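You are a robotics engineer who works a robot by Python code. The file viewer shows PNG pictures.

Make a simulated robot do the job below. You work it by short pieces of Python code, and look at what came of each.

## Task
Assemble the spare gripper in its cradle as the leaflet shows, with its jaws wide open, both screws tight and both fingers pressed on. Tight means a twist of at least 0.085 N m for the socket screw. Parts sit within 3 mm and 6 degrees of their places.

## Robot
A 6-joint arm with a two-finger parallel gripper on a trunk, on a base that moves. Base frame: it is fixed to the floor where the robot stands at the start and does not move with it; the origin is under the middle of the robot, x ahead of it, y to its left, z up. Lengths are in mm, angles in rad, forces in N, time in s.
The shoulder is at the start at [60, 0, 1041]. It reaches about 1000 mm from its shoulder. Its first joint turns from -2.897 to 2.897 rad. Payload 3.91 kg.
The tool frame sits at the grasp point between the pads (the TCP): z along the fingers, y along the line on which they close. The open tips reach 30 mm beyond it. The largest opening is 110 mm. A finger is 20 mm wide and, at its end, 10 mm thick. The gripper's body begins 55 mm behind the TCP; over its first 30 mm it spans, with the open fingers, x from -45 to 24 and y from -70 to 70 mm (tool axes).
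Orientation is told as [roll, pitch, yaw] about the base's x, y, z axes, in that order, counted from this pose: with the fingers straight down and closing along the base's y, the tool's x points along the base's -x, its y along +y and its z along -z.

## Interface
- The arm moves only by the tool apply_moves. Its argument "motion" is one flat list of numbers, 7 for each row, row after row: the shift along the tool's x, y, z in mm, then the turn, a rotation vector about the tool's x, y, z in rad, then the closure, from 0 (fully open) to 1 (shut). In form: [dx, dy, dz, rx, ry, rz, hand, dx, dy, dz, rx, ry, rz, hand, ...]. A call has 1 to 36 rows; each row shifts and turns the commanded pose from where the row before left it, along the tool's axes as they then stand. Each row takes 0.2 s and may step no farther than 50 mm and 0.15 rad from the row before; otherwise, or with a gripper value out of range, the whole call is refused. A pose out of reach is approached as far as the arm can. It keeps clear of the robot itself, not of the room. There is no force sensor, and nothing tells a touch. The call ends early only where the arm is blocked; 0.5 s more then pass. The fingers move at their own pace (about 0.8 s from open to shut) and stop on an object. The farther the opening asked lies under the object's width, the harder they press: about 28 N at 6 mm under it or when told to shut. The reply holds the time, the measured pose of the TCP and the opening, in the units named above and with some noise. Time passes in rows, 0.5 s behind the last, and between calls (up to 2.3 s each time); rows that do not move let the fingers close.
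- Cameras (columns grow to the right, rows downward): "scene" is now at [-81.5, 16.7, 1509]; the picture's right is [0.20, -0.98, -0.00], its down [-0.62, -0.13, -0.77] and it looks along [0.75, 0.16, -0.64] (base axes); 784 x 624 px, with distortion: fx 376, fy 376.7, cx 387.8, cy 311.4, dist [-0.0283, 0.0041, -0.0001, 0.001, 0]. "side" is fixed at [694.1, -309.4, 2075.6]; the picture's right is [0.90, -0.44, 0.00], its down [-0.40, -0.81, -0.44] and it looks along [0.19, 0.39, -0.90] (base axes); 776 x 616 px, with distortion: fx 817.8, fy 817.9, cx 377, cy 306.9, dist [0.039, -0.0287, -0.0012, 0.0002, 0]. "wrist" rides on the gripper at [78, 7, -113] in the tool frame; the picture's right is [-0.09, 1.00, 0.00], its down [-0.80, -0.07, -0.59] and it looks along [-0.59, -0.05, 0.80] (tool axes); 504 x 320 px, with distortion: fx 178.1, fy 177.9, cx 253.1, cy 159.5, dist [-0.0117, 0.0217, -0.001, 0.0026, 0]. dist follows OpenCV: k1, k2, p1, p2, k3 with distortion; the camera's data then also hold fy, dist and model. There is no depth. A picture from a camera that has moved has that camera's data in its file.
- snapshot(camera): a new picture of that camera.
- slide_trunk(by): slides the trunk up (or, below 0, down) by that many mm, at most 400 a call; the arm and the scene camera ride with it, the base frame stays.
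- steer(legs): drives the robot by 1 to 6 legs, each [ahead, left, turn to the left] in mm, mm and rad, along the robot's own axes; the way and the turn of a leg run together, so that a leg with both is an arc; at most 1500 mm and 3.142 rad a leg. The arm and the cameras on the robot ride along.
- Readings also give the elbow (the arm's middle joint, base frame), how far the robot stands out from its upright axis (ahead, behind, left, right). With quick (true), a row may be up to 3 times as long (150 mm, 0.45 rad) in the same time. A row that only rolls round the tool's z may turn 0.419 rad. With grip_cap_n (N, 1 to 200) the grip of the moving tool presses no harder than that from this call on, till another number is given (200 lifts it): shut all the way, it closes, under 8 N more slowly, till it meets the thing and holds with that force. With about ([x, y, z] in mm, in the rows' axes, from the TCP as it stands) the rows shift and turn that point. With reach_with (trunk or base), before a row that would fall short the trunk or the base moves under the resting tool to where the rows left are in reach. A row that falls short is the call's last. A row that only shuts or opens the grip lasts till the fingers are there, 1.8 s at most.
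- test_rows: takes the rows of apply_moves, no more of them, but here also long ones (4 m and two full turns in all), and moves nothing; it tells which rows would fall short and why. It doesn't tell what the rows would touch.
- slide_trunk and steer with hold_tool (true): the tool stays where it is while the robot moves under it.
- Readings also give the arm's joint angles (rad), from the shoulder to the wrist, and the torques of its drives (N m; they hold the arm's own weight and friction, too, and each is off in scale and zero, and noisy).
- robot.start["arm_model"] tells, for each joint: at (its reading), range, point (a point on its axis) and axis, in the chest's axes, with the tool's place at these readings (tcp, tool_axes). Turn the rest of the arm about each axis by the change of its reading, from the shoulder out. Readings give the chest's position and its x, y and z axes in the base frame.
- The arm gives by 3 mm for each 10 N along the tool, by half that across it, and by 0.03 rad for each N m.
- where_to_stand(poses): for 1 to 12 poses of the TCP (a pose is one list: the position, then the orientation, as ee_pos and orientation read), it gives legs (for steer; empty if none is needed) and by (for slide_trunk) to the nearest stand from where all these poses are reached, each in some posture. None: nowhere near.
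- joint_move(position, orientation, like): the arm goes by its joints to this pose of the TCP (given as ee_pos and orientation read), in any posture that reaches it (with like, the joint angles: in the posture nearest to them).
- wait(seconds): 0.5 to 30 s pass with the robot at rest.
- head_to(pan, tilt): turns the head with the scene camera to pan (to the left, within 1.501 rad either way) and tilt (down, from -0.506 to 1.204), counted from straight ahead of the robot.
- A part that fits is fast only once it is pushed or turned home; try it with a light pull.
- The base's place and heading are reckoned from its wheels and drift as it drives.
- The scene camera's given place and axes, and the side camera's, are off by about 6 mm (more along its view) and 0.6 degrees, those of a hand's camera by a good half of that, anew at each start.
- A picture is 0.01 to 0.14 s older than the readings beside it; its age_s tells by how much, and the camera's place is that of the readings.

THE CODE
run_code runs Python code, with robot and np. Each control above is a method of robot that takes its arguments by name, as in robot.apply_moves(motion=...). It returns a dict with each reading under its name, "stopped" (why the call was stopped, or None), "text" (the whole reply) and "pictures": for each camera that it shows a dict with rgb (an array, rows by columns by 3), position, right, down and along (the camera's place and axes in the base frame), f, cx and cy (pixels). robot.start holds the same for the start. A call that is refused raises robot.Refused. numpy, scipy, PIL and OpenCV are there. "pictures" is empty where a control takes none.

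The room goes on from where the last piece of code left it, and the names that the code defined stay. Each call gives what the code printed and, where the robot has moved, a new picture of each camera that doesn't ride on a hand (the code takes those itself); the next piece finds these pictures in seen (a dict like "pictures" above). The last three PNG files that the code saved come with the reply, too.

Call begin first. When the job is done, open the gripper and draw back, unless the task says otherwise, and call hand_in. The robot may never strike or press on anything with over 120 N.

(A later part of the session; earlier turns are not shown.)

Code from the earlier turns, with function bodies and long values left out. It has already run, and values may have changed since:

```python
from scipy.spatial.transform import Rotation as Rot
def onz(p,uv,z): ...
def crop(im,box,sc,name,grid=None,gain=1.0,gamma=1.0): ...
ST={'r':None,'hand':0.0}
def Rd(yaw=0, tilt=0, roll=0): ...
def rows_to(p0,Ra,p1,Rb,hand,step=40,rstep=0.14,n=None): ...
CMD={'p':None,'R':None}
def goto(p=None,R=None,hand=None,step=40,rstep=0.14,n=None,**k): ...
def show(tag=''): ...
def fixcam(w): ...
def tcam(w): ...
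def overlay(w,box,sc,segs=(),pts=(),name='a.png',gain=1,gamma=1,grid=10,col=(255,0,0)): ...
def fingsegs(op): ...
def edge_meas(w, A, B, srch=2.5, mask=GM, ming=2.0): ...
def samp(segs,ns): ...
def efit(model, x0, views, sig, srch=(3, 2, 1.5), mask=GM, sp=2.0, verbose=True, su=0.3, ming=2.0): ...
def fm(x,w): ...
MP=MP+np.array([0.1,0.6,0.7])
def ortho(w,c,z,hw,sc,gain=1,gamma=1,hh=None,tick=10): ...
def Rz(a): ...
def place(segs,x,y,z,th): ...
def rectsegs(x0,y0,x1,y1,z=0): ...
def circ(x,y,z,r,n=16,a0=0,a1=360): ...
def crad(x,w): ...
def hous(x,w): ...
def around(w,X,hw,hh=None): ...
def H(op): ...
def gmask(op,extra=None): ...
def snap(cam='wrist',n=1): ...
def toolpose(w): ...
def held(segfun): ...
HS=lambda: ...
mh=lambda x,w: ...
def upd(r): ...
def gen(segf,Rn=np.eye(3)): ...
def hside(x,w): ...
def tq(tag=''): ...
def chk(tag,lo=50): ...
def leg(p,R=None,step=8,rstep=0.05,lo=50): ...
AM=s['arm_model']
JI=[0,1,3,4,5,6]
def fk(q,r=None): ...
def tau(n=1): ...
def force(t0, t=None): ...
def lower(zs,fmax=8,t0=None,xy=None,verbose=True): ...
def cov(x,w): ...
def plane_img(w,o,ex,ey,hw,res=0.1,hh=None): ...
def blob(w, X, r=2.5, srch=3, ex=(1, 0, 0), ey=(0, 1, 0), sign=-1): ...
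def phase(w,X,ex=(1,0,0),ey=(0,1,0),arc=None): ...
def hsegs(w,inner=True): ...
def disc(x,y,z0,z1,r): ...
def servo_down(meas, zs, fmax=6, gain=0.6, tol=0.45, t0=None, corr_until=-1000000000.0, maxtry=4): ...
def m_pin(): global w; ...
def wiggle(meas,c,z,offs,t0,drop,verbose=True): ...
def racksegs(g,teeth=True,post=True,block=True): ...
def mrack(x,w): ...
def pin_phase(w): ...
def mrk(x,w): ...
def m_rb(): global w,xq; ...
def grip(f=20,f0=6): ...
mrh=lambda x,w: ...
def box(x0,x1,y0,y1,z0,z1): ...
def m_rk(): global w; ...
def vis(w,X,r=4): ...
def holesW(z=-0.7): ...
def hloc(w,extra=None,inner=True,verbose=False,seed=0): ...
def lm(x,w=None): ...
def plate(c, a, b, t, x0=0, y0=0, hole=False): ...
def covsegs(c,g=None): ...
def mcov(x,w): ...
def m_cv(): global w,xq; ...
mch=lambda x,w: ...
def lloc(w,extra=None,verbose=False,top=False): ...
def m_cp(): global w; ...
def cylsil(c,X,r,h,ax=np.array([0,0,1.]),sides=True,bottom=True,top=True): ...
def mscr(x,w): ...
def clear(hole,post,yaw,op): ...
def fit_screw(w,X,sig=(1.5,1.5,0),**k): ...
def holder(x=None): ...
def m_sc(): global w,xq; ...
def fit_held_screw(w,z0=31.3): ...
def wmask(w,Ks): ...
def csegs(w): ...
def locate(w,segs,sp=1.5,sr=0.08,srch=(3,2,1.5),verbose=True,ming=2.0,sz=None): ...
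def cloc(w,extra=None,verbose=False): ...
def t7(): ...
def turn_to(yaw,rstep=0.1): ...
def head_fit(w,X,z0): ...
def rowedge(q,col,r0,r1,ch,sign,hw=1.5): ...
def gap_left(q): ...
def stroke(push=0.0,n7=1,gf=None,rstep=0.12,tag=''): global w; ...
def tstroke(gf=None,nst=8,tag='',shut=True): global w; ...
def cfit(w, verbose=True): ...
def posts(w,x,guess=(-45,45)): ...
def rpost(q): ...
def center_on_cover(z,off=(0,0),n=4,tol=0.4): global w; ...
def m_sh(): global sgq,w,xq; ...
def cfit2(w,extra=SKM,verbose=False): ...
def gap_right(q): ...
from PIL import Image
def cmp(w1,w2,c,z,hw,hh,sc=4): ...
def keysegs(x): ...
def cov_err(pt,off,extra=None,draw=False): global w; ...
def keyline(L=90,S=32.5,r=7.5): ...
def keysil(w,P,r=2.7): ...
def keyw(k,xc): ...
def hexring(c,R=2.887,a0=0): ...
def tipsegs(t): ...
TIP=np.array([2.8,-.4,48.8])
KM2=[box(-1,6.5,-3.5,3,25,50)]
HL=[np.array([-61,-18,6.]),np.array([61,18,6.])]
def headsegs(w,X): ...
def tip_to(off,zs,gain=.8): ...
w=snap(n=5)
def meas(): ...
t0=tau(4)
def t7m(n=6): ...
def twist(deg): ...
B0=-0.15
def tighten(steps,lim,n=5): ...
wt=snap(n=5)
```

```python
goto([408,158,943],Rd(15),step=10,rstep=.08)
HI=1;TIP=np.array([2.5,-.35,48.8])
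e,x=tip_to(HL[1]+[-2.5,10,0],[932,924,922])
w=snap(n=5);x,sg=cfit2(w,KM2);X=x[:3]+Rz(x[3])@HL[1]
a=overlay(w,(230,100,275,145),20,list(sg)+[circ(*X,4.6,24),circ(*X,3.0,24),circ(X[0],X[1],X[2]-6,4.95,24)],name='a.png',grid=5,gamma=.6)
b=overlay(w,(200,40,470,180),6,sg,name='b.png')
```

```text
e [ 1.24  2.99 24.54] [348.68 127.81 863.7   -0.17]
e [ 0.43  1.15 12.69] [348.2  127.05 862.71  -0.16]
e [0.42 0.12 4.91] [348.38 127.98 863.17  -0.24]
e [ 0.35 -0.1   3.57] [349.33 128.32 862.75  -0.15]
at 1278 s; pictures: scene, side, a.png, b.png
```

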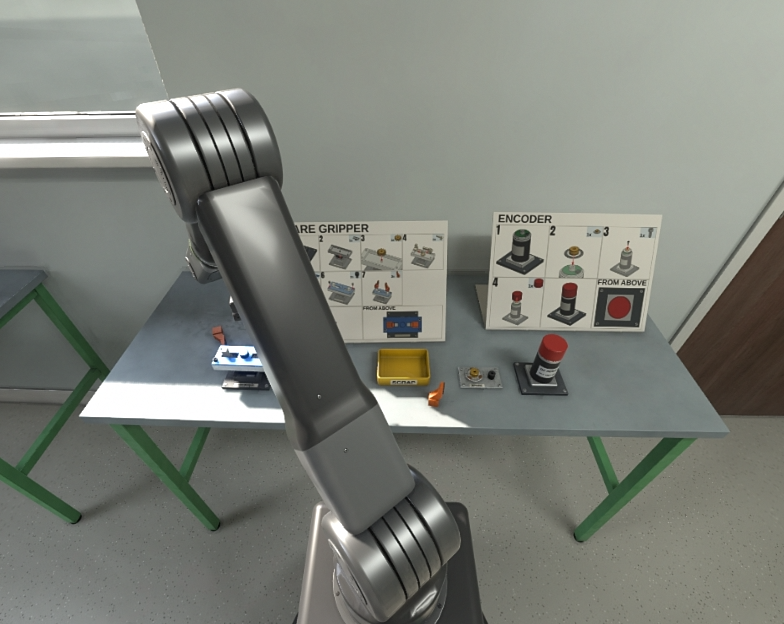

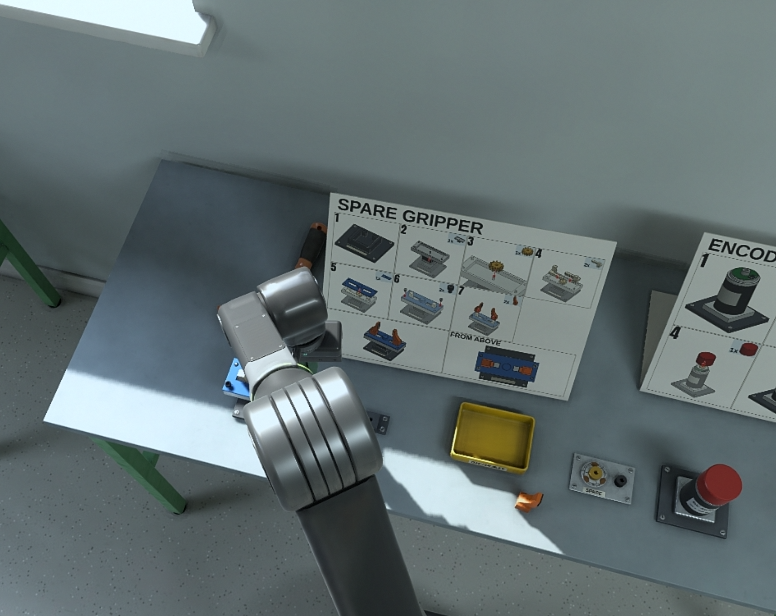

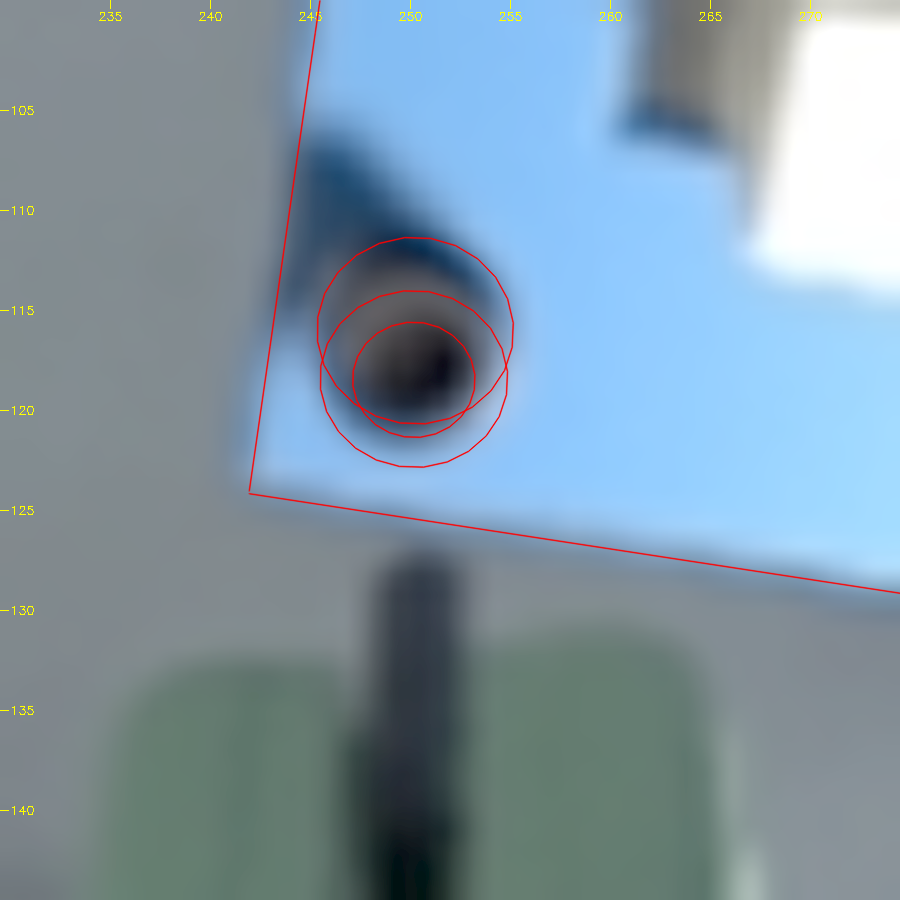

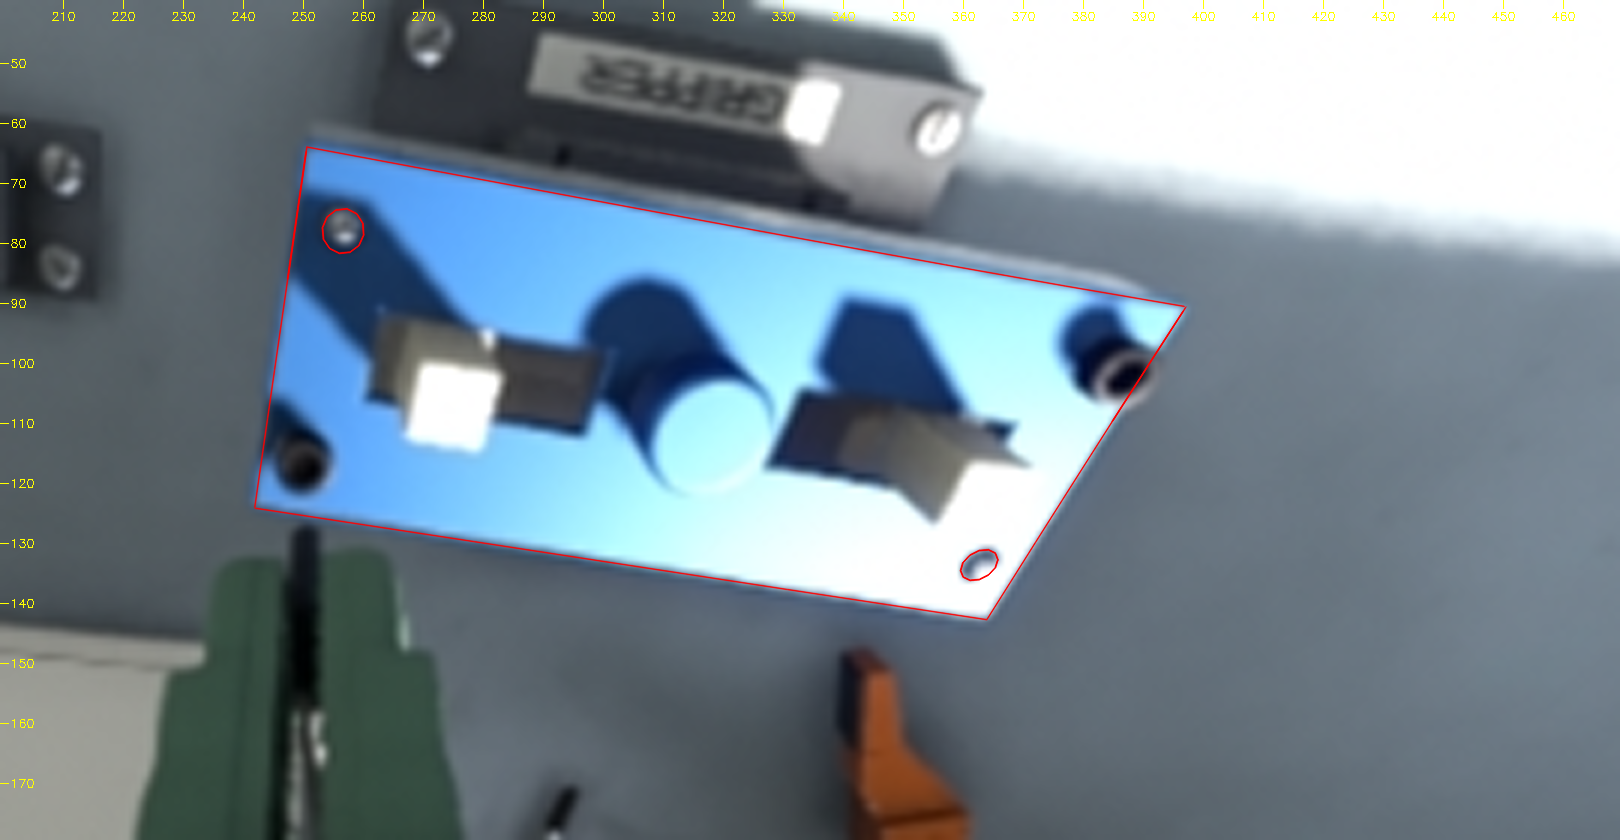

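```python
HL[1]=np.array([61.2,17.5,6.])
goto(CMD['p']+[2.4,-10.4,0],step=3)
t0=tau(4);B0=t7m(8)[0];print('t7 free',B0)
ok=servo_down(meas,[921.,920,919,918,917,916,915,914],fmax=4,tol=.4,t0=t0,corr_until=0.2,maxtry=4)
print(ok)
a=overlay(w,(230,105,275,150),20,[],name='a.png',grid=5,gamma=.6)
```

```text
t7 free -0.15000000000000002
cmd [408.7 144.4 921. ] e [-0.05  0.35  1.17] F [ 0.  -0.   0.2] op 4.4 k 2
cmd [408.7 144.2 920. ] e [ 0.09 -0.74  0.06] F [ 0.  -0.   0.2] op 4.4 k 0
cmd [408.7 144.2 919. ] e [ 0.08 -0.64 -0.69] F [-0.2  0.8  1.2] op 4.4 k 0
cmd [408.7 144.2 918. ] e [ 0.06  0.24 -2.57] F [-0.1  0.7 -0.8] op 4.4 k 0
cmd [408.7 144.2 917. ] e [-0.01  0.14 -3.15] F [ 0.2  2.1 -0.3] op 4.4 k 0
cmd [408.7 144.2 916. ] e [-0.01  0.12 -3.14] F [0.1 2.2 0.4] op 4.4 k 0
cmd [408.7 144.2 915. ] e [ 0.    0.17 -3.69] F [0.3 0.8 3.4] op 4.4 k 0
cmd [408.7 144.2 914. ] e [ 0.02  0.12 -3.56] F [2.6 0.9 5.7] op 4.4 k 0
False
at 1288 s; pictures: scene, side, a.png
```

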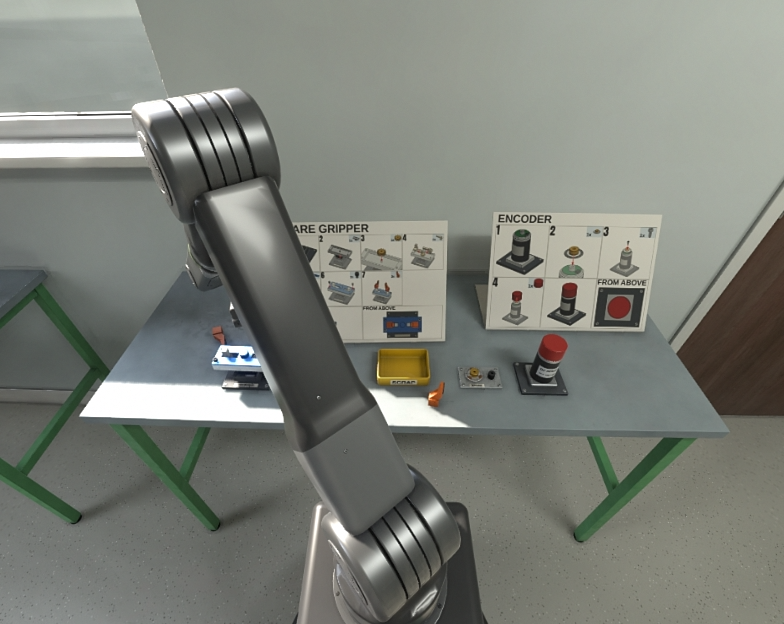

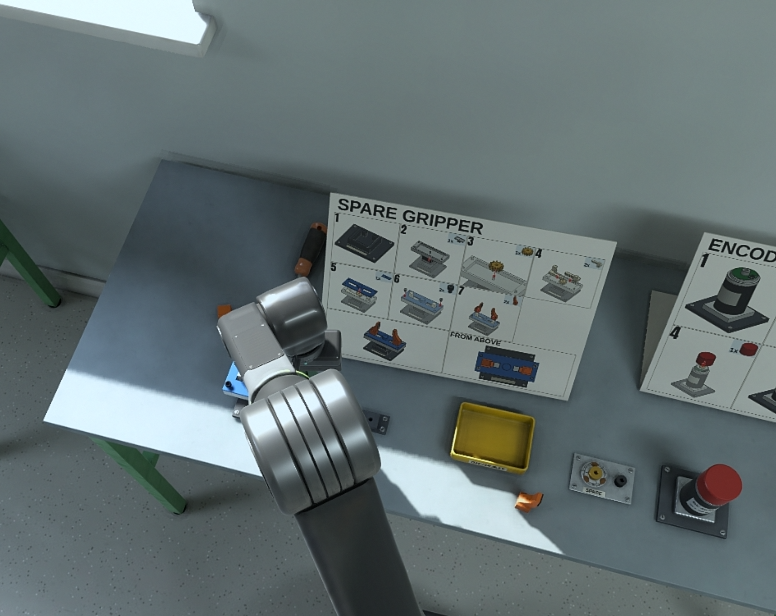

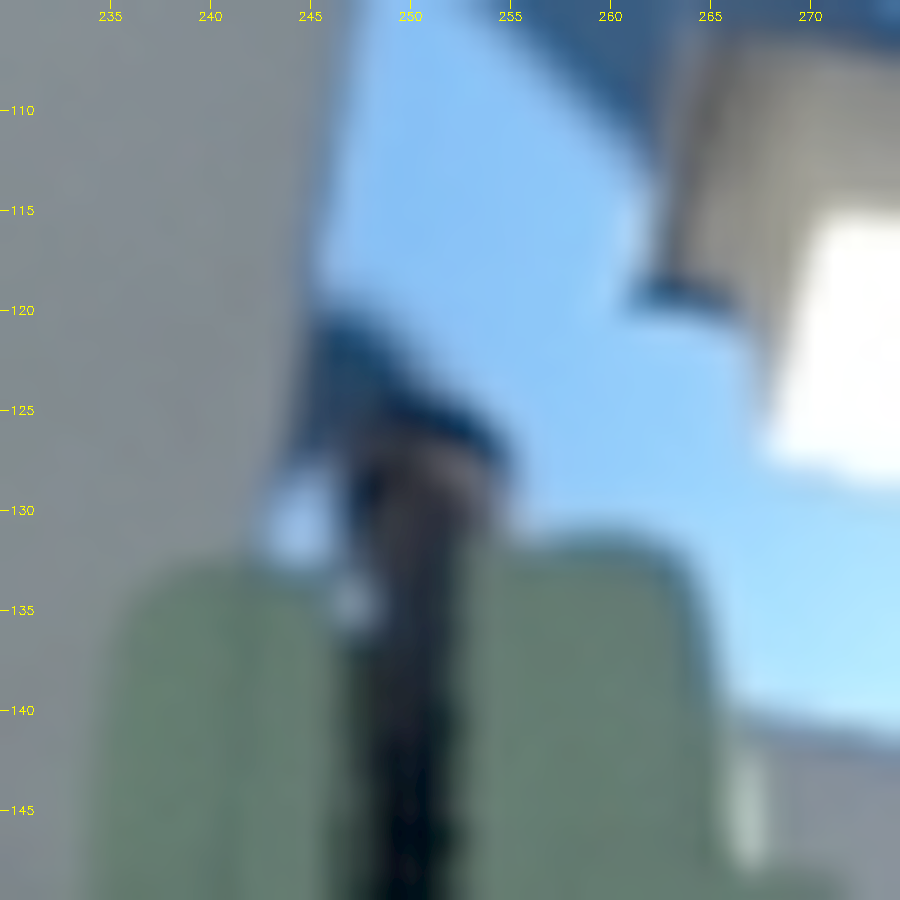

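```python
goto(CMD['p']+[.2,.2,.5],step=3)
B0=-0.144
tighten([3,3,3,3,4,4,4,4,4,4,4,4,4],0.135,n=7)
print(t7m(12)[0]-B0)
```

```text
yaw 12.0 q7 0.501 T 0.007 F [-0.   1.   2.8] e [-0.   0.3 -4.7] th -0.57 op 4.4
yaw 9.0 q7 0.552 T 0.011 F [0.3 1.2 3. ] e [-0.   0.2 -3.9] th -0.45 op 4.4
yaw 6.0 q7 0.604 T 0.058 F [2.3 1.2 2.9] e [-0.   0.2 -3.9] th -0.59 op 4.4
yaw 3.0 q7 0.658 T 0.06 F [ 0.4  0.7 -0.1] e [ 0.1  0.4 -3.9] th -0.59 op 4.4
yaw -1.0 q7 0.731 T 0.073 F [ 0.2 -0.3 -0.3] e [ 0.1  0.5 -3.7] th -0.44 op 4.4
yaw -5.0 q7 0.801 T 0.065 F [ 0.5 -0.  -0.1] e [ 0.1  0.5 -3.9] th -0.81 op 4.4
yaw -9.0 q7 0.871 T 0.067 F [0.3 0.8 2.6] e [ 0.2  0.5 -3.9] th -0.74 op 4.4
yaw -13.0 q7 0.939 T 0.083 F [ 0.2  0.7 -0.1] e [ 0.3  0.3 -3.9] th -0.66 op 4.4
yaw -17.0 q7 1.011 T 0.093 F [0.1 0.9 0.1] e [ 0.2  0.4 -3.7] th -0.77 op 4.4
yaw -21.0 q7 1.079 T 0.078 F [2.9 0.8 0.2] e [ 0.2  0.4 -3.6] th -0.63 op 4.4
yaw -25.0 q7 1.14 T 0.13 F [ 1.2  0.6 -0.4] e [ 0.3  0.2 -3.7] th -0.53 op 4.4
yaw -29.0 q7 1.208 T 0.144 F [0.5 0.7 0.1] e [ 0.3  0.2 -3.7] th -0.57 op 4.4
0.12733333333333333
at 1340 s; pictures: scene, side
```

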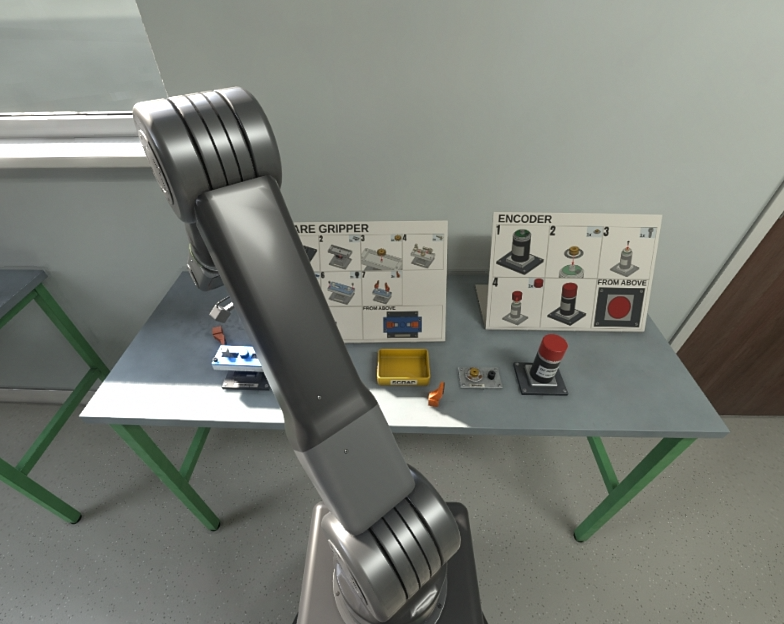

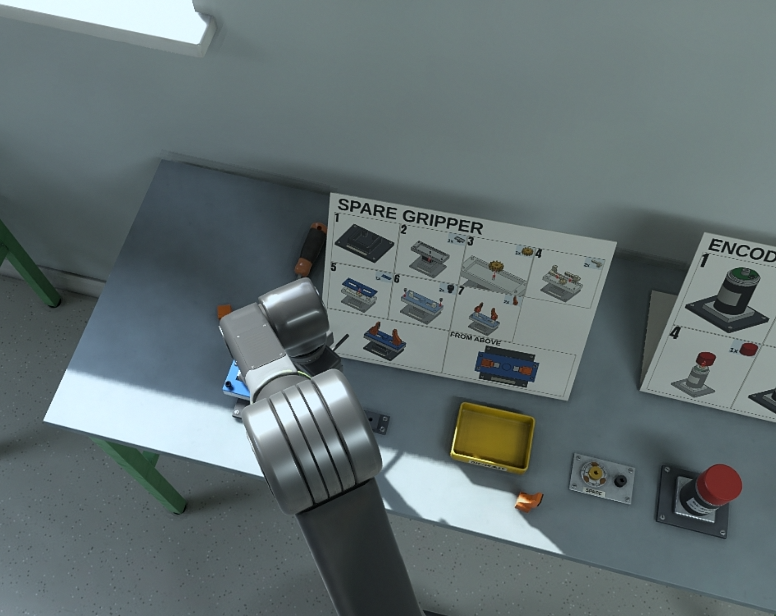

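```python
tighten([5],0.2,n=14)
twist(-5);print(t7m(8))
for k_ in range(6):
    goto(CMD['p']+[0,0,1.5],step=3);print(force(t0).round(1),meas().round(1))
goto(CMD['p']+[0,0,25],step=5)
print('free',t7m(10))
w=snap(n=3);Image.fromarray(w['rgb']).resize((1512,960),Image.BICUBIC).save('a.png')
```

```text
yaw -34.0 q7 1.307 T 0.07 F [ 0.5 -1.2 -0.2] e [ 0.4  0.2 -3.8] th 0.01 op 4.4
(np.float64(-0.13625), array([0.032, 0.564, 2.718]))
[-0.5  0.8 -1. ] [ 0.4  0.3 -3.4]
[-0.2  0.8 -1.1] [ 0.3  0.2 -1.5]
[ 0.2  0.3 -0.2] [0.5 0.1 0.5]
[-0.   0.3 -0.3] [0.5 0.1 1.4]
[ 0.1  0.2 -0.4] [0.5 0.  3.6]
[-0. -0.  0.] [-0.7 -0.   5.5]
free (np.float64(-0.14899999999999997), array([ 0.191, -0.379,  0.354]))
at 1362 s; pictures: scene, side, a.png
```

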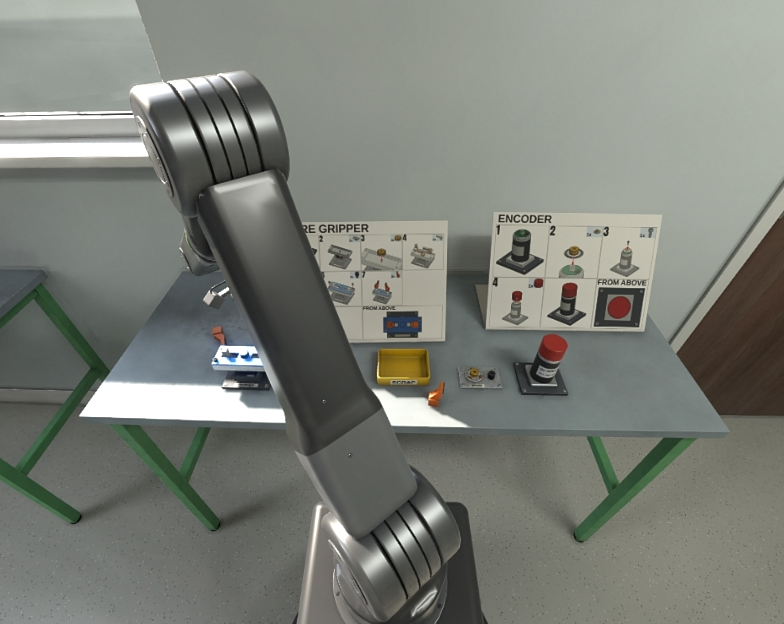

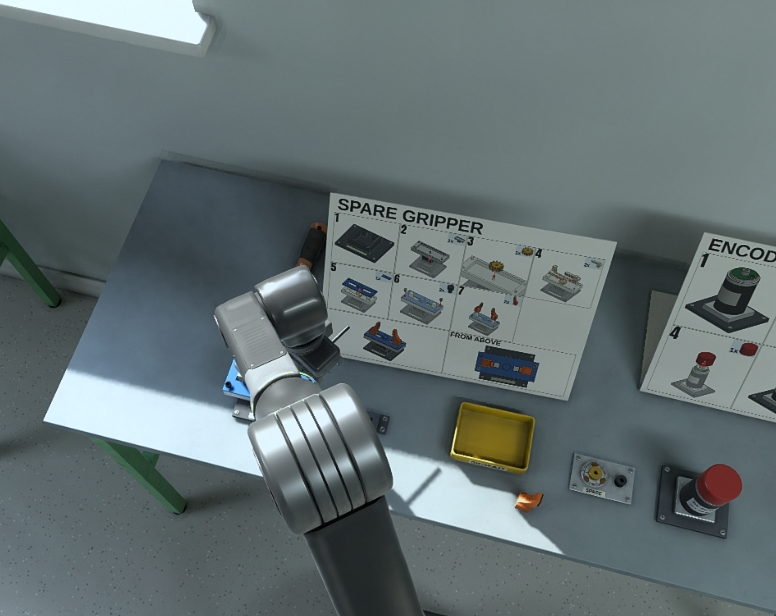

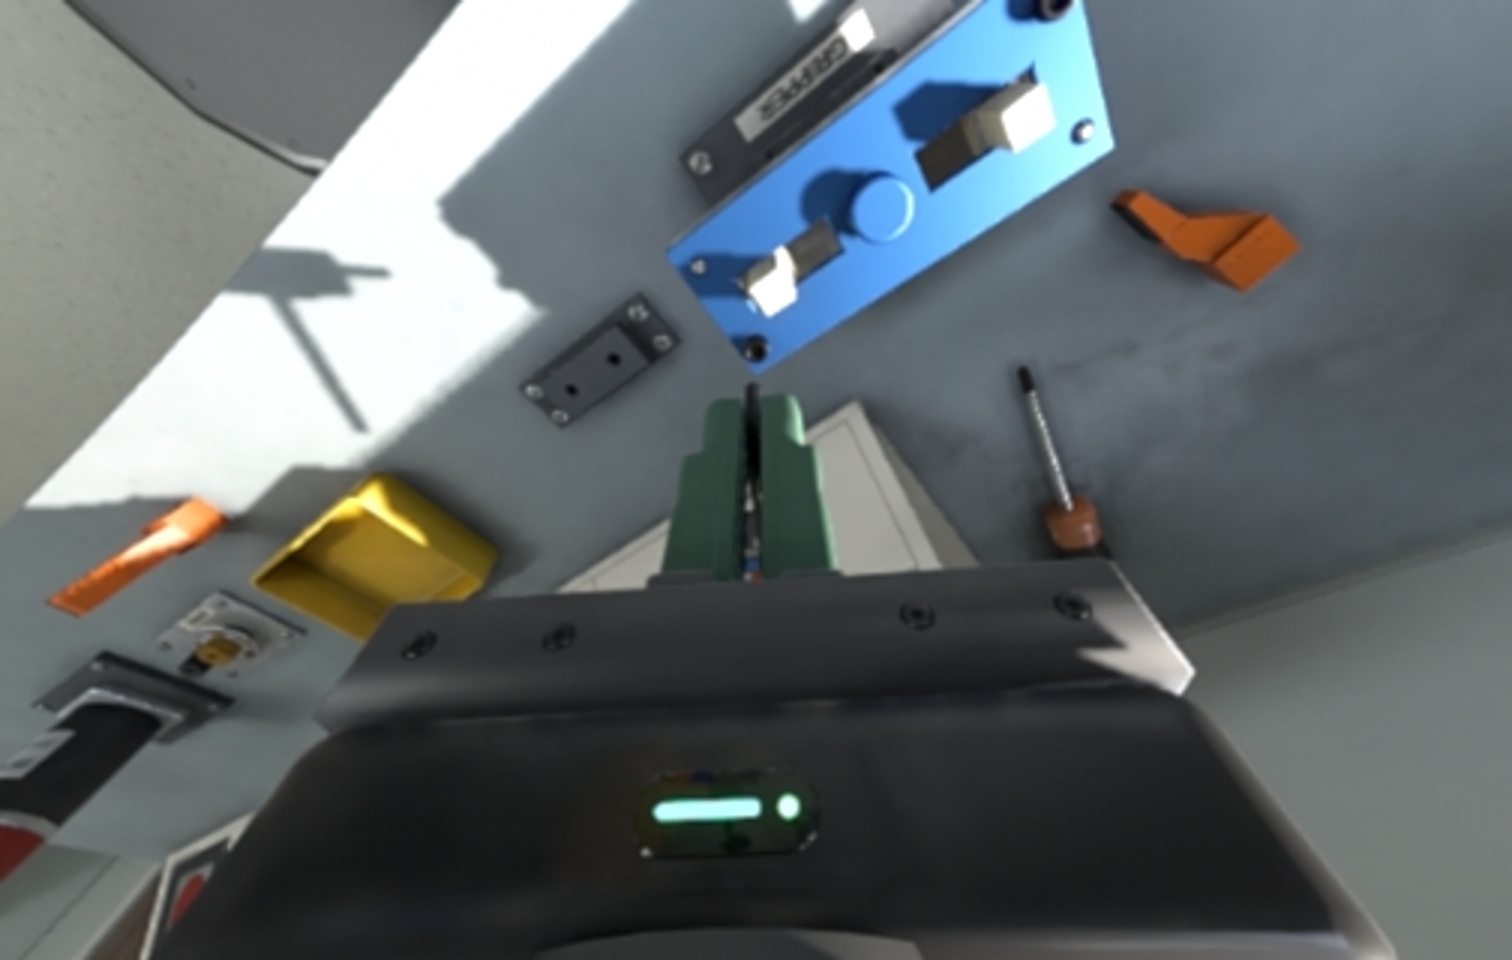

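```python
def place_tip(X,R): return np.array(X,float)-R@TIP
R=Rd(-27.5);ptip=CMD['p']+CMD['R']@TIP
goto(place_tip(ptip,R),R,step=3)
goto(CMD['p']*[1,1,0]+[0,0,923],step=5)
t0=tau(3)
ok=servo_down(meas,[921.,920,919,918,917,916,915],fmax=3,tol=.4,t0=t0,corr_until=0.2,maxtry=4)
e=meas();print(e)
if e[2]<-2.8: tighten([2,2,1,1,1,1],0.115,n=8)
```

```text
cmd [411.1 145.3 921. ] e [ 0.41 -0.42  2.3 ] F [ 0.  -0.1  0.3] op 4.4 k 0
cmd [410.6 145.9 920. ] e [0.42 0.26 1.38] F [-0.1 -0.   0.7] op 4.4 k 1
cmd [410.8 144.9 919. ] e [0.45 0.19 1.34] F [-0.5 -0.3  0.6] op 4.4 k 1
cmd [410.5 144.8 918. ] e [-0.4   0.29  0.36] F [ 0.3 -0.2  0.1] op 4.4 k 0
cmd [410.7 144.6 917. ] e [-0.47  0.2  -0.56] F [-0.2  0.5 -0.3] op 4.4 k 0
cmd [410.7 144.6 916. ] e [-0.47  0.19 -0.59] F [ 0.7 -0.1  3.4] op 4.4 k 0
[-0.459  0.203 -0.602]
at 1369 s; pictures: scene, side
```

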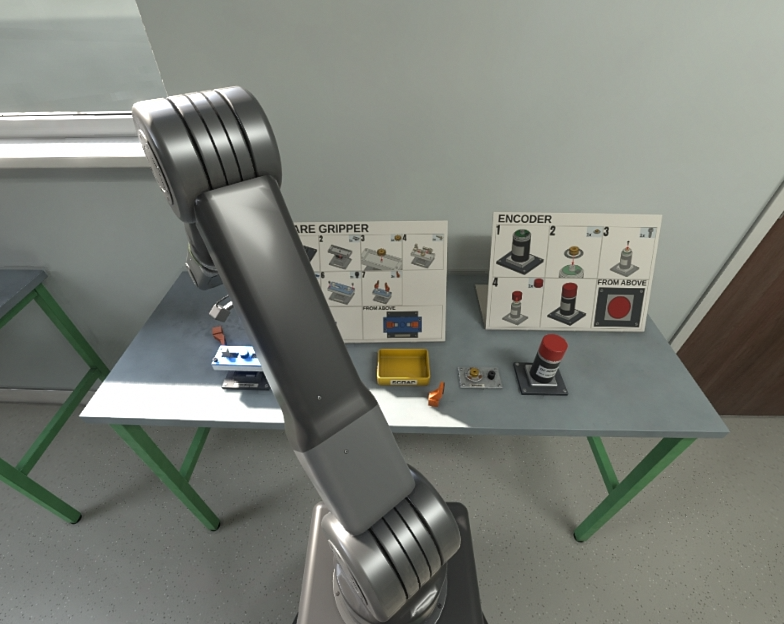

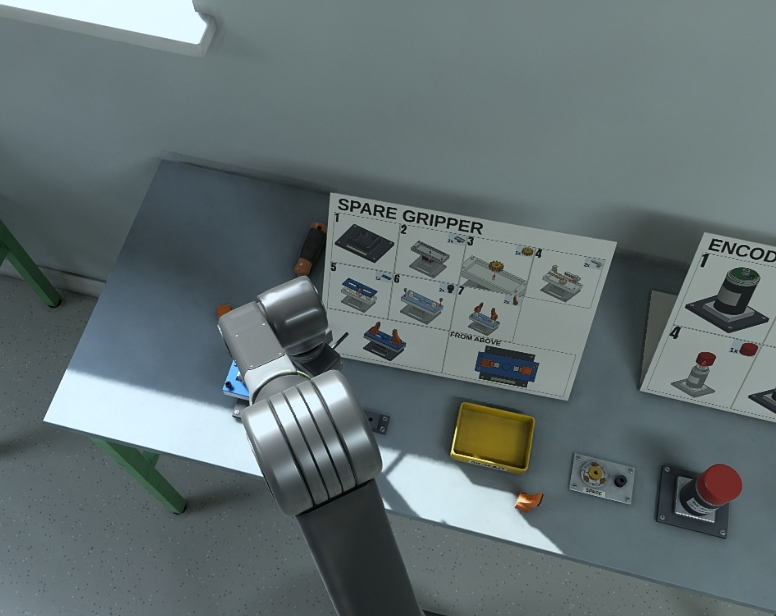

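```python
c=CMD['p'].copy()
ok=wiggle(meas,c,915.8,[(0.7,0),(1.2,0),(1.2,.5),(.8,-.5)],t0,-1.8)
if ok:
    goto([CMD['p'][0],CMD['p'][1],914.4],step=3);e=meas();print(e.round(2),force(t0).round(1))
    if e[2]<-2.8: tighten([2,2,1,1,1,1],0.115,n=8)
```

```text
off (0.7, 0) e [ 0.11  0.34 -1.22] F [ 0.4 -0.1  3.6]
off (1.2, 0) e [ 0.45  0.24 -2.28] F [-2.3  0.4  0.3]
[ 0.74  0.38 -3.72] [-1.8  0.5  0.7]
yaw -29.5 q7 1.216 T -0.01 F [-0.9  0.6  2. ] e [ 0.4  0.2 -3.8] th 0.07 op 4.4
yaw -31.5 q7 1.244 T -0.001 F [-2.9  0.7 -0.1] e [ 0.6  0.2 -4.1] th 0.0 op 4.4
yaw -32.5 q7 1.269 T 0.0 F [-1.6  0.2  1.1] e [ 0.5  0.2 -3.9] th 0.18 op 4.4
yaw -33.5 q7 1.283 T 0.028 F [-1.5 -0.   0.6] e [ 0.5  0.2 -3.8] th -0.09 op 4.4
yaw -34.5 q7 1.3 T 0.045 F [-0.2  0.6  2.9] e [ 0.6  0.2 -4.1] th -0.1 op 4.4
yaw -35.5 q7 1.325 T 0.058 F [-0.2  0.3  3.4] e [ 0.7  0.2 -4.2] th -0.24 op 4.4
at 1395 s; pictures: scene, side
```

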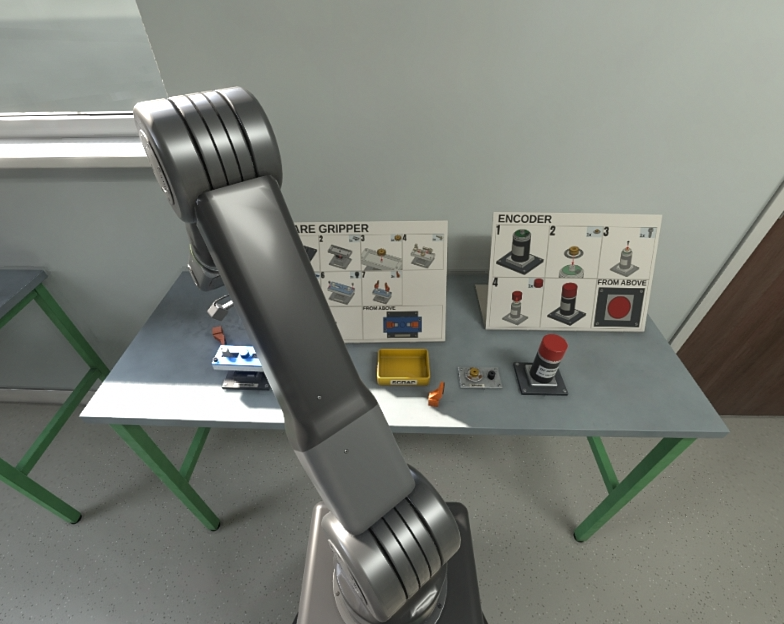

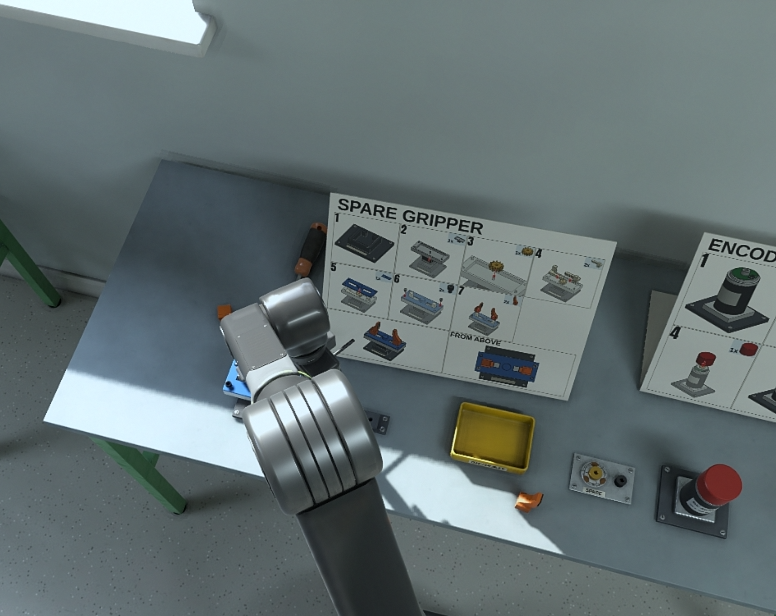

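```python
tighten([1]*7,0.115,n=8)
```

```text
yaw -36.5 q7 1.339 T 0.118 F [-0.1  0.4  3.4] e [ 0.7  0.2 -4.2] th -0.47 op 4.4
at 1399 s; pictures: scene, side
```

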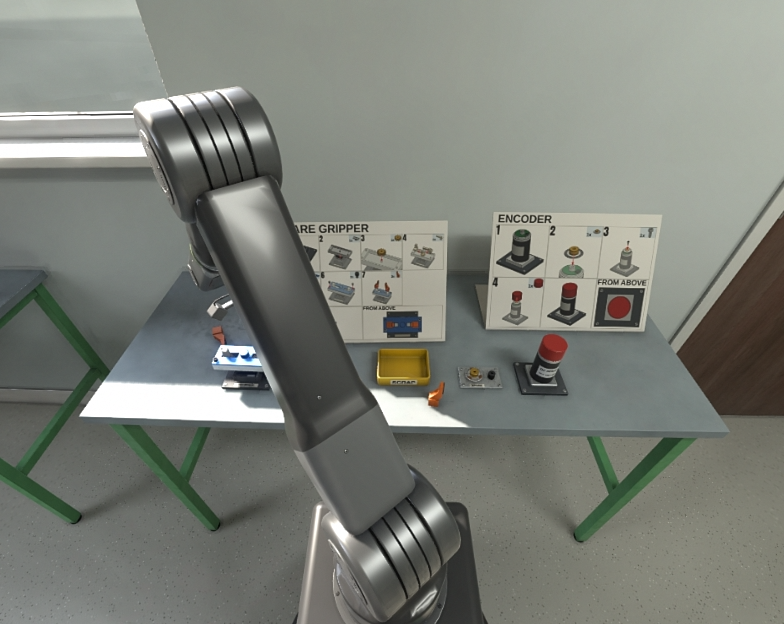

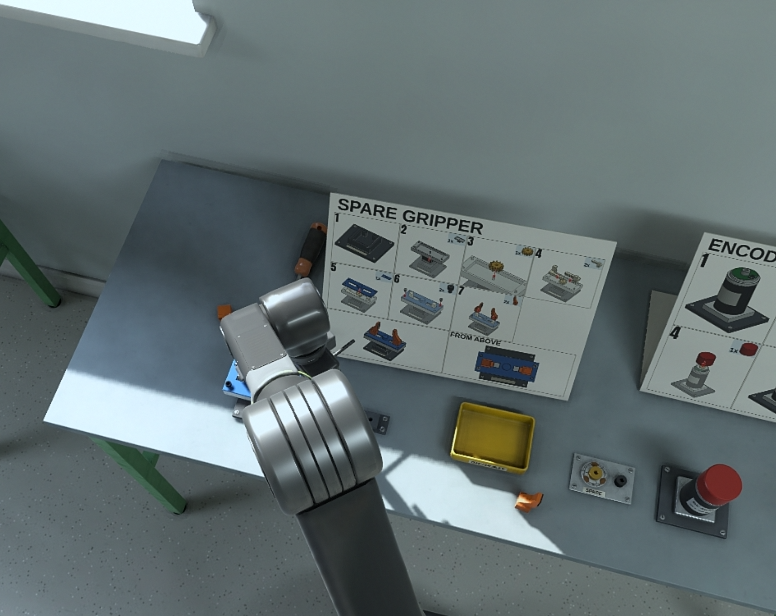

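```python
print('hold',t7m(12)[0]-B0)
tighten([1],0.2,n=14)
twist(-5);print(t7m(6))
for k_ in range(6):
    goto(CMD['p']+[0,0,1.5],step=3);print(force(t0).round(1),meas().round(1))
goto(CMD['p']+[0,0,30],step=5)
```

```text
hold 0.09483333333333333
yaw -37.5 q7 1.356 T 0.133 F [-0.2 -1.2  2.3] e [ 0.7  0.2 -4. ] th -0.49 op 4.4
(np.float64(-0.1366666666666667), array([-0.323,  0.582,  0.296]))
[-0.3  0.5  0.2] [ 0.6  0.3 -3.6]
[-0.3  0.4 -0.3] [ 0.6  0.1 -1.6]
[-0.4  0.1 -0.6] [ 0.5  1.3 -0. ]
[ 0.1  0.3 -0.5] [0.5 1.4 1.1]
[-0.   0.2 -0.2] [0.5 1.3 3.1]
[-0.1  0.1  0.3] [0.5 0.2 4.3]
at 1419 s; pictures: scene, side
```

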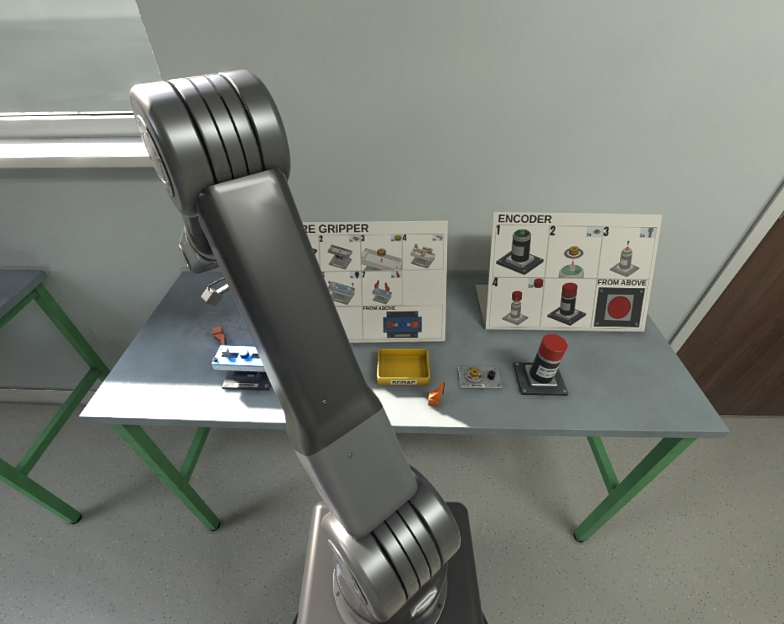

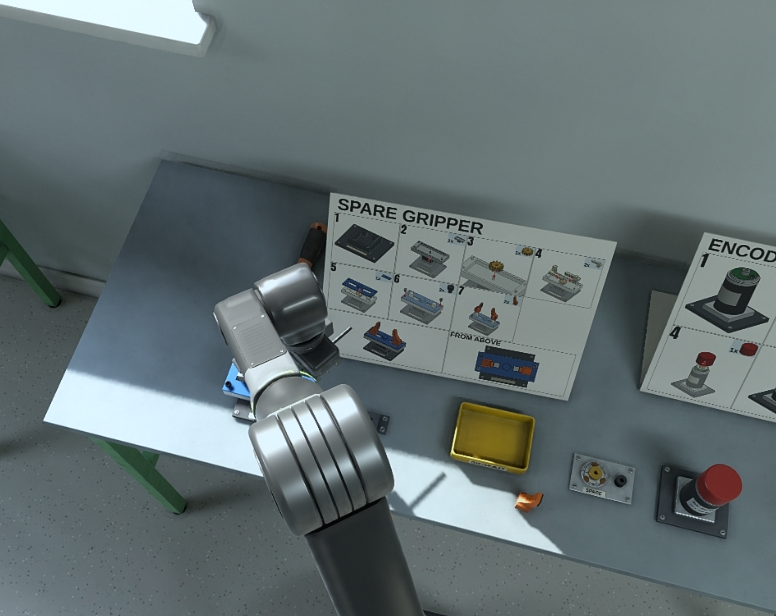

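```python
sc=snap('scene');print('front right corner',onz(sc,(728,432),799.5).round(0))
KC=np.array([2.5,-.35,16.3]);KE=np.array([-88.5,-.35,16.3])
for beta in np.arange(5,15,.25):
    RL=Rot.from_euler('y',-beta,degrees=True).as_matrix()@Rd(90,0,56)
    if (RL@KE)[2]<=(RL@TIP)[2]+1.0: break
print(beta,[(RL@np.array(P,float)).round(1) for P in(TIP,KC,KE,[-10,12.2,30],[-10,-12.2,30],[-10,19,0],[-10,-19,0],[-45,-70,-55],[-45,70,-55],MP)])
goto([420,110,1030],Rd(0),step=15)
goto([1150,80,1030],Rd(90),step=25)
PL=np.array([1230,85,802.])-RL@TIP
goto([1230,50,990],Rd(90),step=20)
rows=rows_to(CMD['p'],CMD['R'],PL+[0,0,60],RL,1.0,15,.08)+rows_to(PL+[0,0,60],RL,PL,RL,1.0,30)
print(robot.test_rows(motion=[float(v) for r_ in rows for v in r_])['text'][:600]);show()
```

```text
front right corner [1390.  -12.  800.]
10.75 [array([  7.5,  40.7, -26.1]), array([ 4.1, 13.7, -8.2]), array([-85.3,  13.7, -25.2]), array([ -4.8,  18. , -28.3]), array([-8.6, 31.7, -8.4]), array([ -6.9, -10.6, -17.3]), array([-12.8,  10.6,  13.6]), array([-60.8,  -6.5,  78.8]), array([-39.1, -84.7, -35.2]), array([ 71. , -97.9,  69.5])]
would fall short: row 8, 9, 10, 11, 12, 13, 14, 15 (row 8: joint 6 at its end (1 is at the shoulder); short by 9.0 mm and 0.087 rad; another posture of the arm reaches the last pose; with reach_with the robot looks for a place from which the rows are in reach)
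 cmd [1230.   50.  990.] [90. -0.  0.] err [-0.1  2.9  0.2] [-0.17  0.11  0.01] open 4.4 q [0.941, 0.881, 0.0, 0.998, -0.003, 1.265, -2.478] t 1429.3
at 1429 s; pictures: scene, side
```

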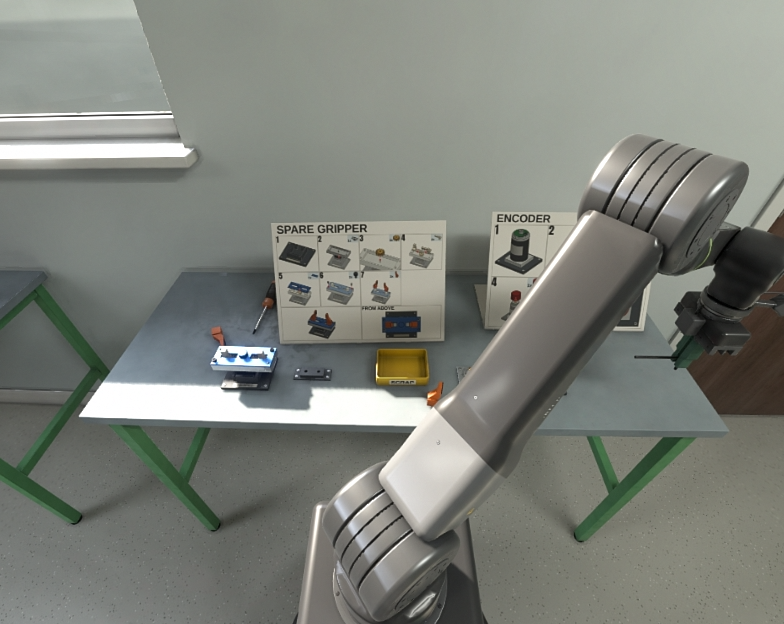

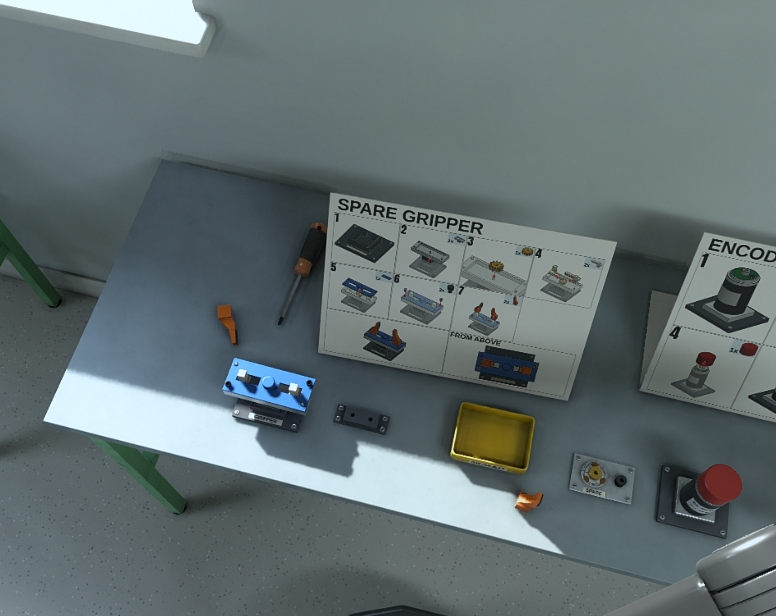

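```python
def ik(p,R,q0):
    q=np.array(q0,float)
    for i in range(60):
        tp,Rt,J,_=fk(q);e=np.r_[(p-tp)/1000,Rot.from_matrix(R@Rt.T).as_rotvec()]
        if np.abs(e).max()<1e-5: break
        d=np.linalg.solve(J.T@J+1e-5*np.eye(6),J.T@e);q[JI]+=d*min(1,.3/np.abs(d).max())
    return q
def ikpath(way,q0=None,n=10):
    q=np.array(ST['r']['joint angles'] if q0 is None else q0,float);p0,R0_=way[0];Q=[ik(p0,R0_,q)]
    for p1,R1 in way[1:]:
        rv=Rot.from_matrix(R0_.T@R1).as_rotvec()
        for s_ in np.linspace(0,1,n+1)[1:]: Q.append(ik(np.array(p0)+s_*(np.array(p1)-np.array(p0)),R0_@Rot.from_rotvec(rv*s_).as_matrix(),Q[-1]))
        p0,R0_=p1,R1
    return np.array(Q)
print(np.array(AM['range']).round(2).tolist())
def lay_pose(yaw,phi):
    for beta in np.arange(5,15,.25):
        RL=Rz(yaw-90)@Rot.from_euler('y',-beta,degrees=True).as_matrix()@Rd(90,0,phi)
        if (RL@KE)[2]<=(RL@TIP)[2]+1.0: return RL
for yaw,u in((60,1230),(45,1230),(30,1230),(10,1200),(0,1200)):
    RL=lay_pose(yaw,51);PL=np.array([u,90,802.])-RL@TIP
    Q=ikpath([(CMD['p'],CMD['R']),(CMD['p'],Rd(yaw)),(PL+[0,0,70],RL),(PL,RL)])
    print(yaw,Q[[10,15,20,30]].round(2).tolist())
    print('   ',[(PL+RL@np.array(P,float)).round(0).tolist() for P in(KC,KE,[-10,12.2,30],[-45,70,-55],[-45,70,-85],[0,50,-150])])
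```

```text
[[-2.86, 2.86], [-1.47, 2.06], [0.0, 0.0], [0.03, 2.65], [-2.86, 2.86], [-2.01, 2.01], [-3.0, 3.0]]
60 [[0.95, 0.88, 0.0, 1.01, -0.0, 1.26, -1.96], [0.96, 0.78, 0.0, 1.38, 0.17, 0.54, -2.15], [1.14, 0.84, 0.0, 1.52, 1.83, 0.34, -3.95], [1.19, 1.01, 0.0, 1.52, 2.14, 0.43, -4.33]]
    [[1214.0, 70.0, 822.0], [1137.0, 115.0, 803.0], [1208.0, 77.0, 801.0], [1125.0, 6.0, 802.0], [1110.0, -12.0, 821.0], [1119.0, -61.0, 885.0]]
45 [[0.95, 0.88, 0.0, 1.01, -0.0, 1.26, -1.7], [0.9, 0.78, 0.0, 1.44, -0.11, 0.47, -1.61], [1.13, 0.85, 0.0, 1.65, 2.74, 0.28, -4.68], [1.14, 1.02, 0.0, 1.64, 2.87, 0.44, -4.83]]
    [[1209.0, 75.0, 822.0], [1146.0, 138.0, 803.0], [1205.0, 83.0, 801.0], [1107.0, 36.0, 802.0], [1088.0, 22.0, 821.0], [1084.0, -27.0, 885.0]]
30 [[0.95, 0.88, 0.0, 1.01, -0.0, 1.26, -1.44], [0.86, 0.79, 0.0, 1.47, -0.39, 0.49, -1.09], [1.01, 0.88, 0.0, 1.75, -2.67, 0.43, 1.02], [1.01, 1.04, 0.0, 1.72, -2.78, 0.54, 1.13]]
    [[1206.0, 81.0, 822.0], [1161.0, 158.0, 803.0], [1204.0, 90.0, 801.0], [1097.0, 70.0, 802.0], [1075.0, 61.0, 821.0], [1058.0, 15.0, 885.0]]
10 [[0.95, 0.88, 0.0, 1.01, -0.0, 1.26, -1.09], [0.79, 0.8, 0.0, 1.47, -0.59, 0.63, -0.54], [0.76, 0.91, 0.0, 1.77, -1.89, 0.67, 0.73], [0.78, 1.06, 0.0, 1.73, -2.05, 0.71, 0.91]]
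    [[1174.0, 90.0, 822.0], [1159.0, 177.0, 803.0], [1176.0, 99.0, 801.0], [1069.0, 116.0, 802.0], [1045.0, 116.0, 821.0], [1013.0, 78.0, 885.0]]
0 [[0.95, 0.88, 0.0, 1.01, -0.0, 1.26, -0.91], [0.77, 0.83, 0.0, 1.43, -0.6, 0.73, -0.37], [0.68, 0.95, 0.0, 1.68, -1.59, 0.78, 0.62], [0.7, 1.09, 0.0, 1.65, -1.73, 0.78, 0.79]]
    [[1175.0, 94.0, 822.0], [1175.0, 183.0, 803.0], [1177.0, 103.0, 801.0], [1075.0, 139.0, 802.0], [1052.0, 143.0, 821.0], [1014.0, 111.0, 885.0]]
at 1429 s; pictures: none, as the robot has not moved
```

```python
def lay_pose(yaw,phi):
    for beta in np.arange(5,20,.25):
        RL=Rz(yaw-90)@Rot.from_euler('y',-beta,degrees=True).as_matrix()@Rd(90,0,phi)
        if (RL@KE)[2]<=(RL@TIP)[2]+1.0: return RL
for yaw,u in((25,1300),(10,1300),(0,1300)):
    RL=lay_pose(yaw,44);PL=np.array([u,95,802.])-RL@TIP
    Q=ikpath([(CMD['p'],CMD['R']),([1270,90,990],Rd(yaw)),(PL+[0,0,90],RL),(PL,RL)])
    print(yaw,Q[[10,15,20,30]].round(2).tolist())
    print('   ',[(PL+RL@np.array(P,float)).round(0).tolist() for P in(KC,KE,[-10,12.2,30],[-45,70,-55],[-45,70,-85],[0,50,-150])])
    print('   joints',np.array(fk(Q[-1])[3]).round(0).tolist())
```

```text
25 [[0.93, 1.01, 0.0, 0.75, -0.0, 1.38, -1.34], [0.87, 0.9, 0.0, 1.17, -0.31, 0.75, -1.13], [0.95, 0.92, 0.0, 1.55, -1.77, 0.33, 0.21], [0.99, 1.09, 0.0, 1.51, -2.17, 0.36, 0.59]]
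    [[1277.0, 91.0, 825.0], [1240.0, 171.0, 803.0], [1274.0, 98.0, 804.0], [1167.0, 91.0, 816.0], [1146.0, 86.0, 836.0], [1130.0, 47.0, 906.0]]
   joints [[695.0, -281.0, 861.0], [695.0, -281.0, 1041.0], [987.0, -76.0, 1285.0], [1001.0, -66.0, 1161.0], [1120.0, 62.0, 978.0], [1170.0, 72.0, 929.0]]
10 [[0.93, 1.01, 0.0, 0.75, -0.0, 1.38, -1.08], [0.85, 0.93, 0.0, 1.13, -0.4, 0.85, -0.8], [0.83, 0.96, 0.0, 1.44, -1.36, 0.58, 0.07], [0.86, 1.12, 0.0, 1.44, -1.63, 0.55, 0.36]]
    [[1277.0, 97.0, 825.0], [1261.0, 184.0, 803.0], [1276.0, 104.0, 804.0], [1170.0, 125.0, 816.0], [1149.0, 127.0, 836.0], [1123.0, 93.0, 906.0]]
   joints [[695.0, -281.0, 861.0], [695.0, -281.0, 1041.0], [966.0, -34.0, 1271.0], [981.0, -20.0, 1147.0], [1118.0, 110.0, 978.0], [1168.0, 107.0, 929.0]]
0 [[0.93, 1.01, 0.0, 0.75, -0.0, 1.38, -0.9], [0.83, 0.96, 0.0, 1.08, -0.43, 0.94, -0.62], [0.78, 1.01, 0.0, 1.34, -1.18, 0.74, 0.05], [0.8, 1.16, 0.0, 1.34, -1.36, 0.69, 0.26]]
    [[1277.0, 101.0, 825.0], [1277.0, 189.0, 803.0], [1278.0, 108.0, 804.0], [1177.0, 147.0, 816.0], [1156.0, 153.0, 836.0], [1126.0, 124.0, 906.0]]
   joints [[695.0, -281.0, 861.0], [695.0, -281.0, 1041.0], [956.0, -12.0, 1258.0], [976.0, 9.0, 1136.0], [1123.0, 141.0, 978.0], [1172.0, 129.0, 929.0]]
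at 1429 s; pictures: none, as the robot has not moved
```

```python
RL=lay_pose(25,44);PL=np.array([1335,80,802.])-RL@TIP
goto([1270,60,990],Rd(25),step=15)
goto(PL+[0,0,90],RL,step=12,rstep=.06);show()
goto(PL+[0,0,35],RL,step=8);show()
w=snap(n=2);Image.fromarray(w['rgb']).resize((1512,960),Image.BICUBIC).save('a.png')
sc=snap('scene');crop(sc['rgb'],(480,200,784,460),5,'b.png')
```

```text
cmd [1299.5   75.4  925.2] [ 25. -14.  44.] err [ 1.1  4.4 -0.4] [-0.13  0.18 -0.02] open 4.4 q [0.988, 0.953, 0.0, 1.471, -1.672, 0.302, 0.066] t 1434.9
 cmd [1299.5   75.4  870.2] [ 25. -14.  44.] err [-0.4  3.6  0.1] [-0.13  0.18 -0.02] open 4.4 q [1.025, 1.045, 0.0, 1.463, -1.984, 0.302, 0.363] t 1436.6
at 1437 s; pictures: scene, side, a.png, b.png
```

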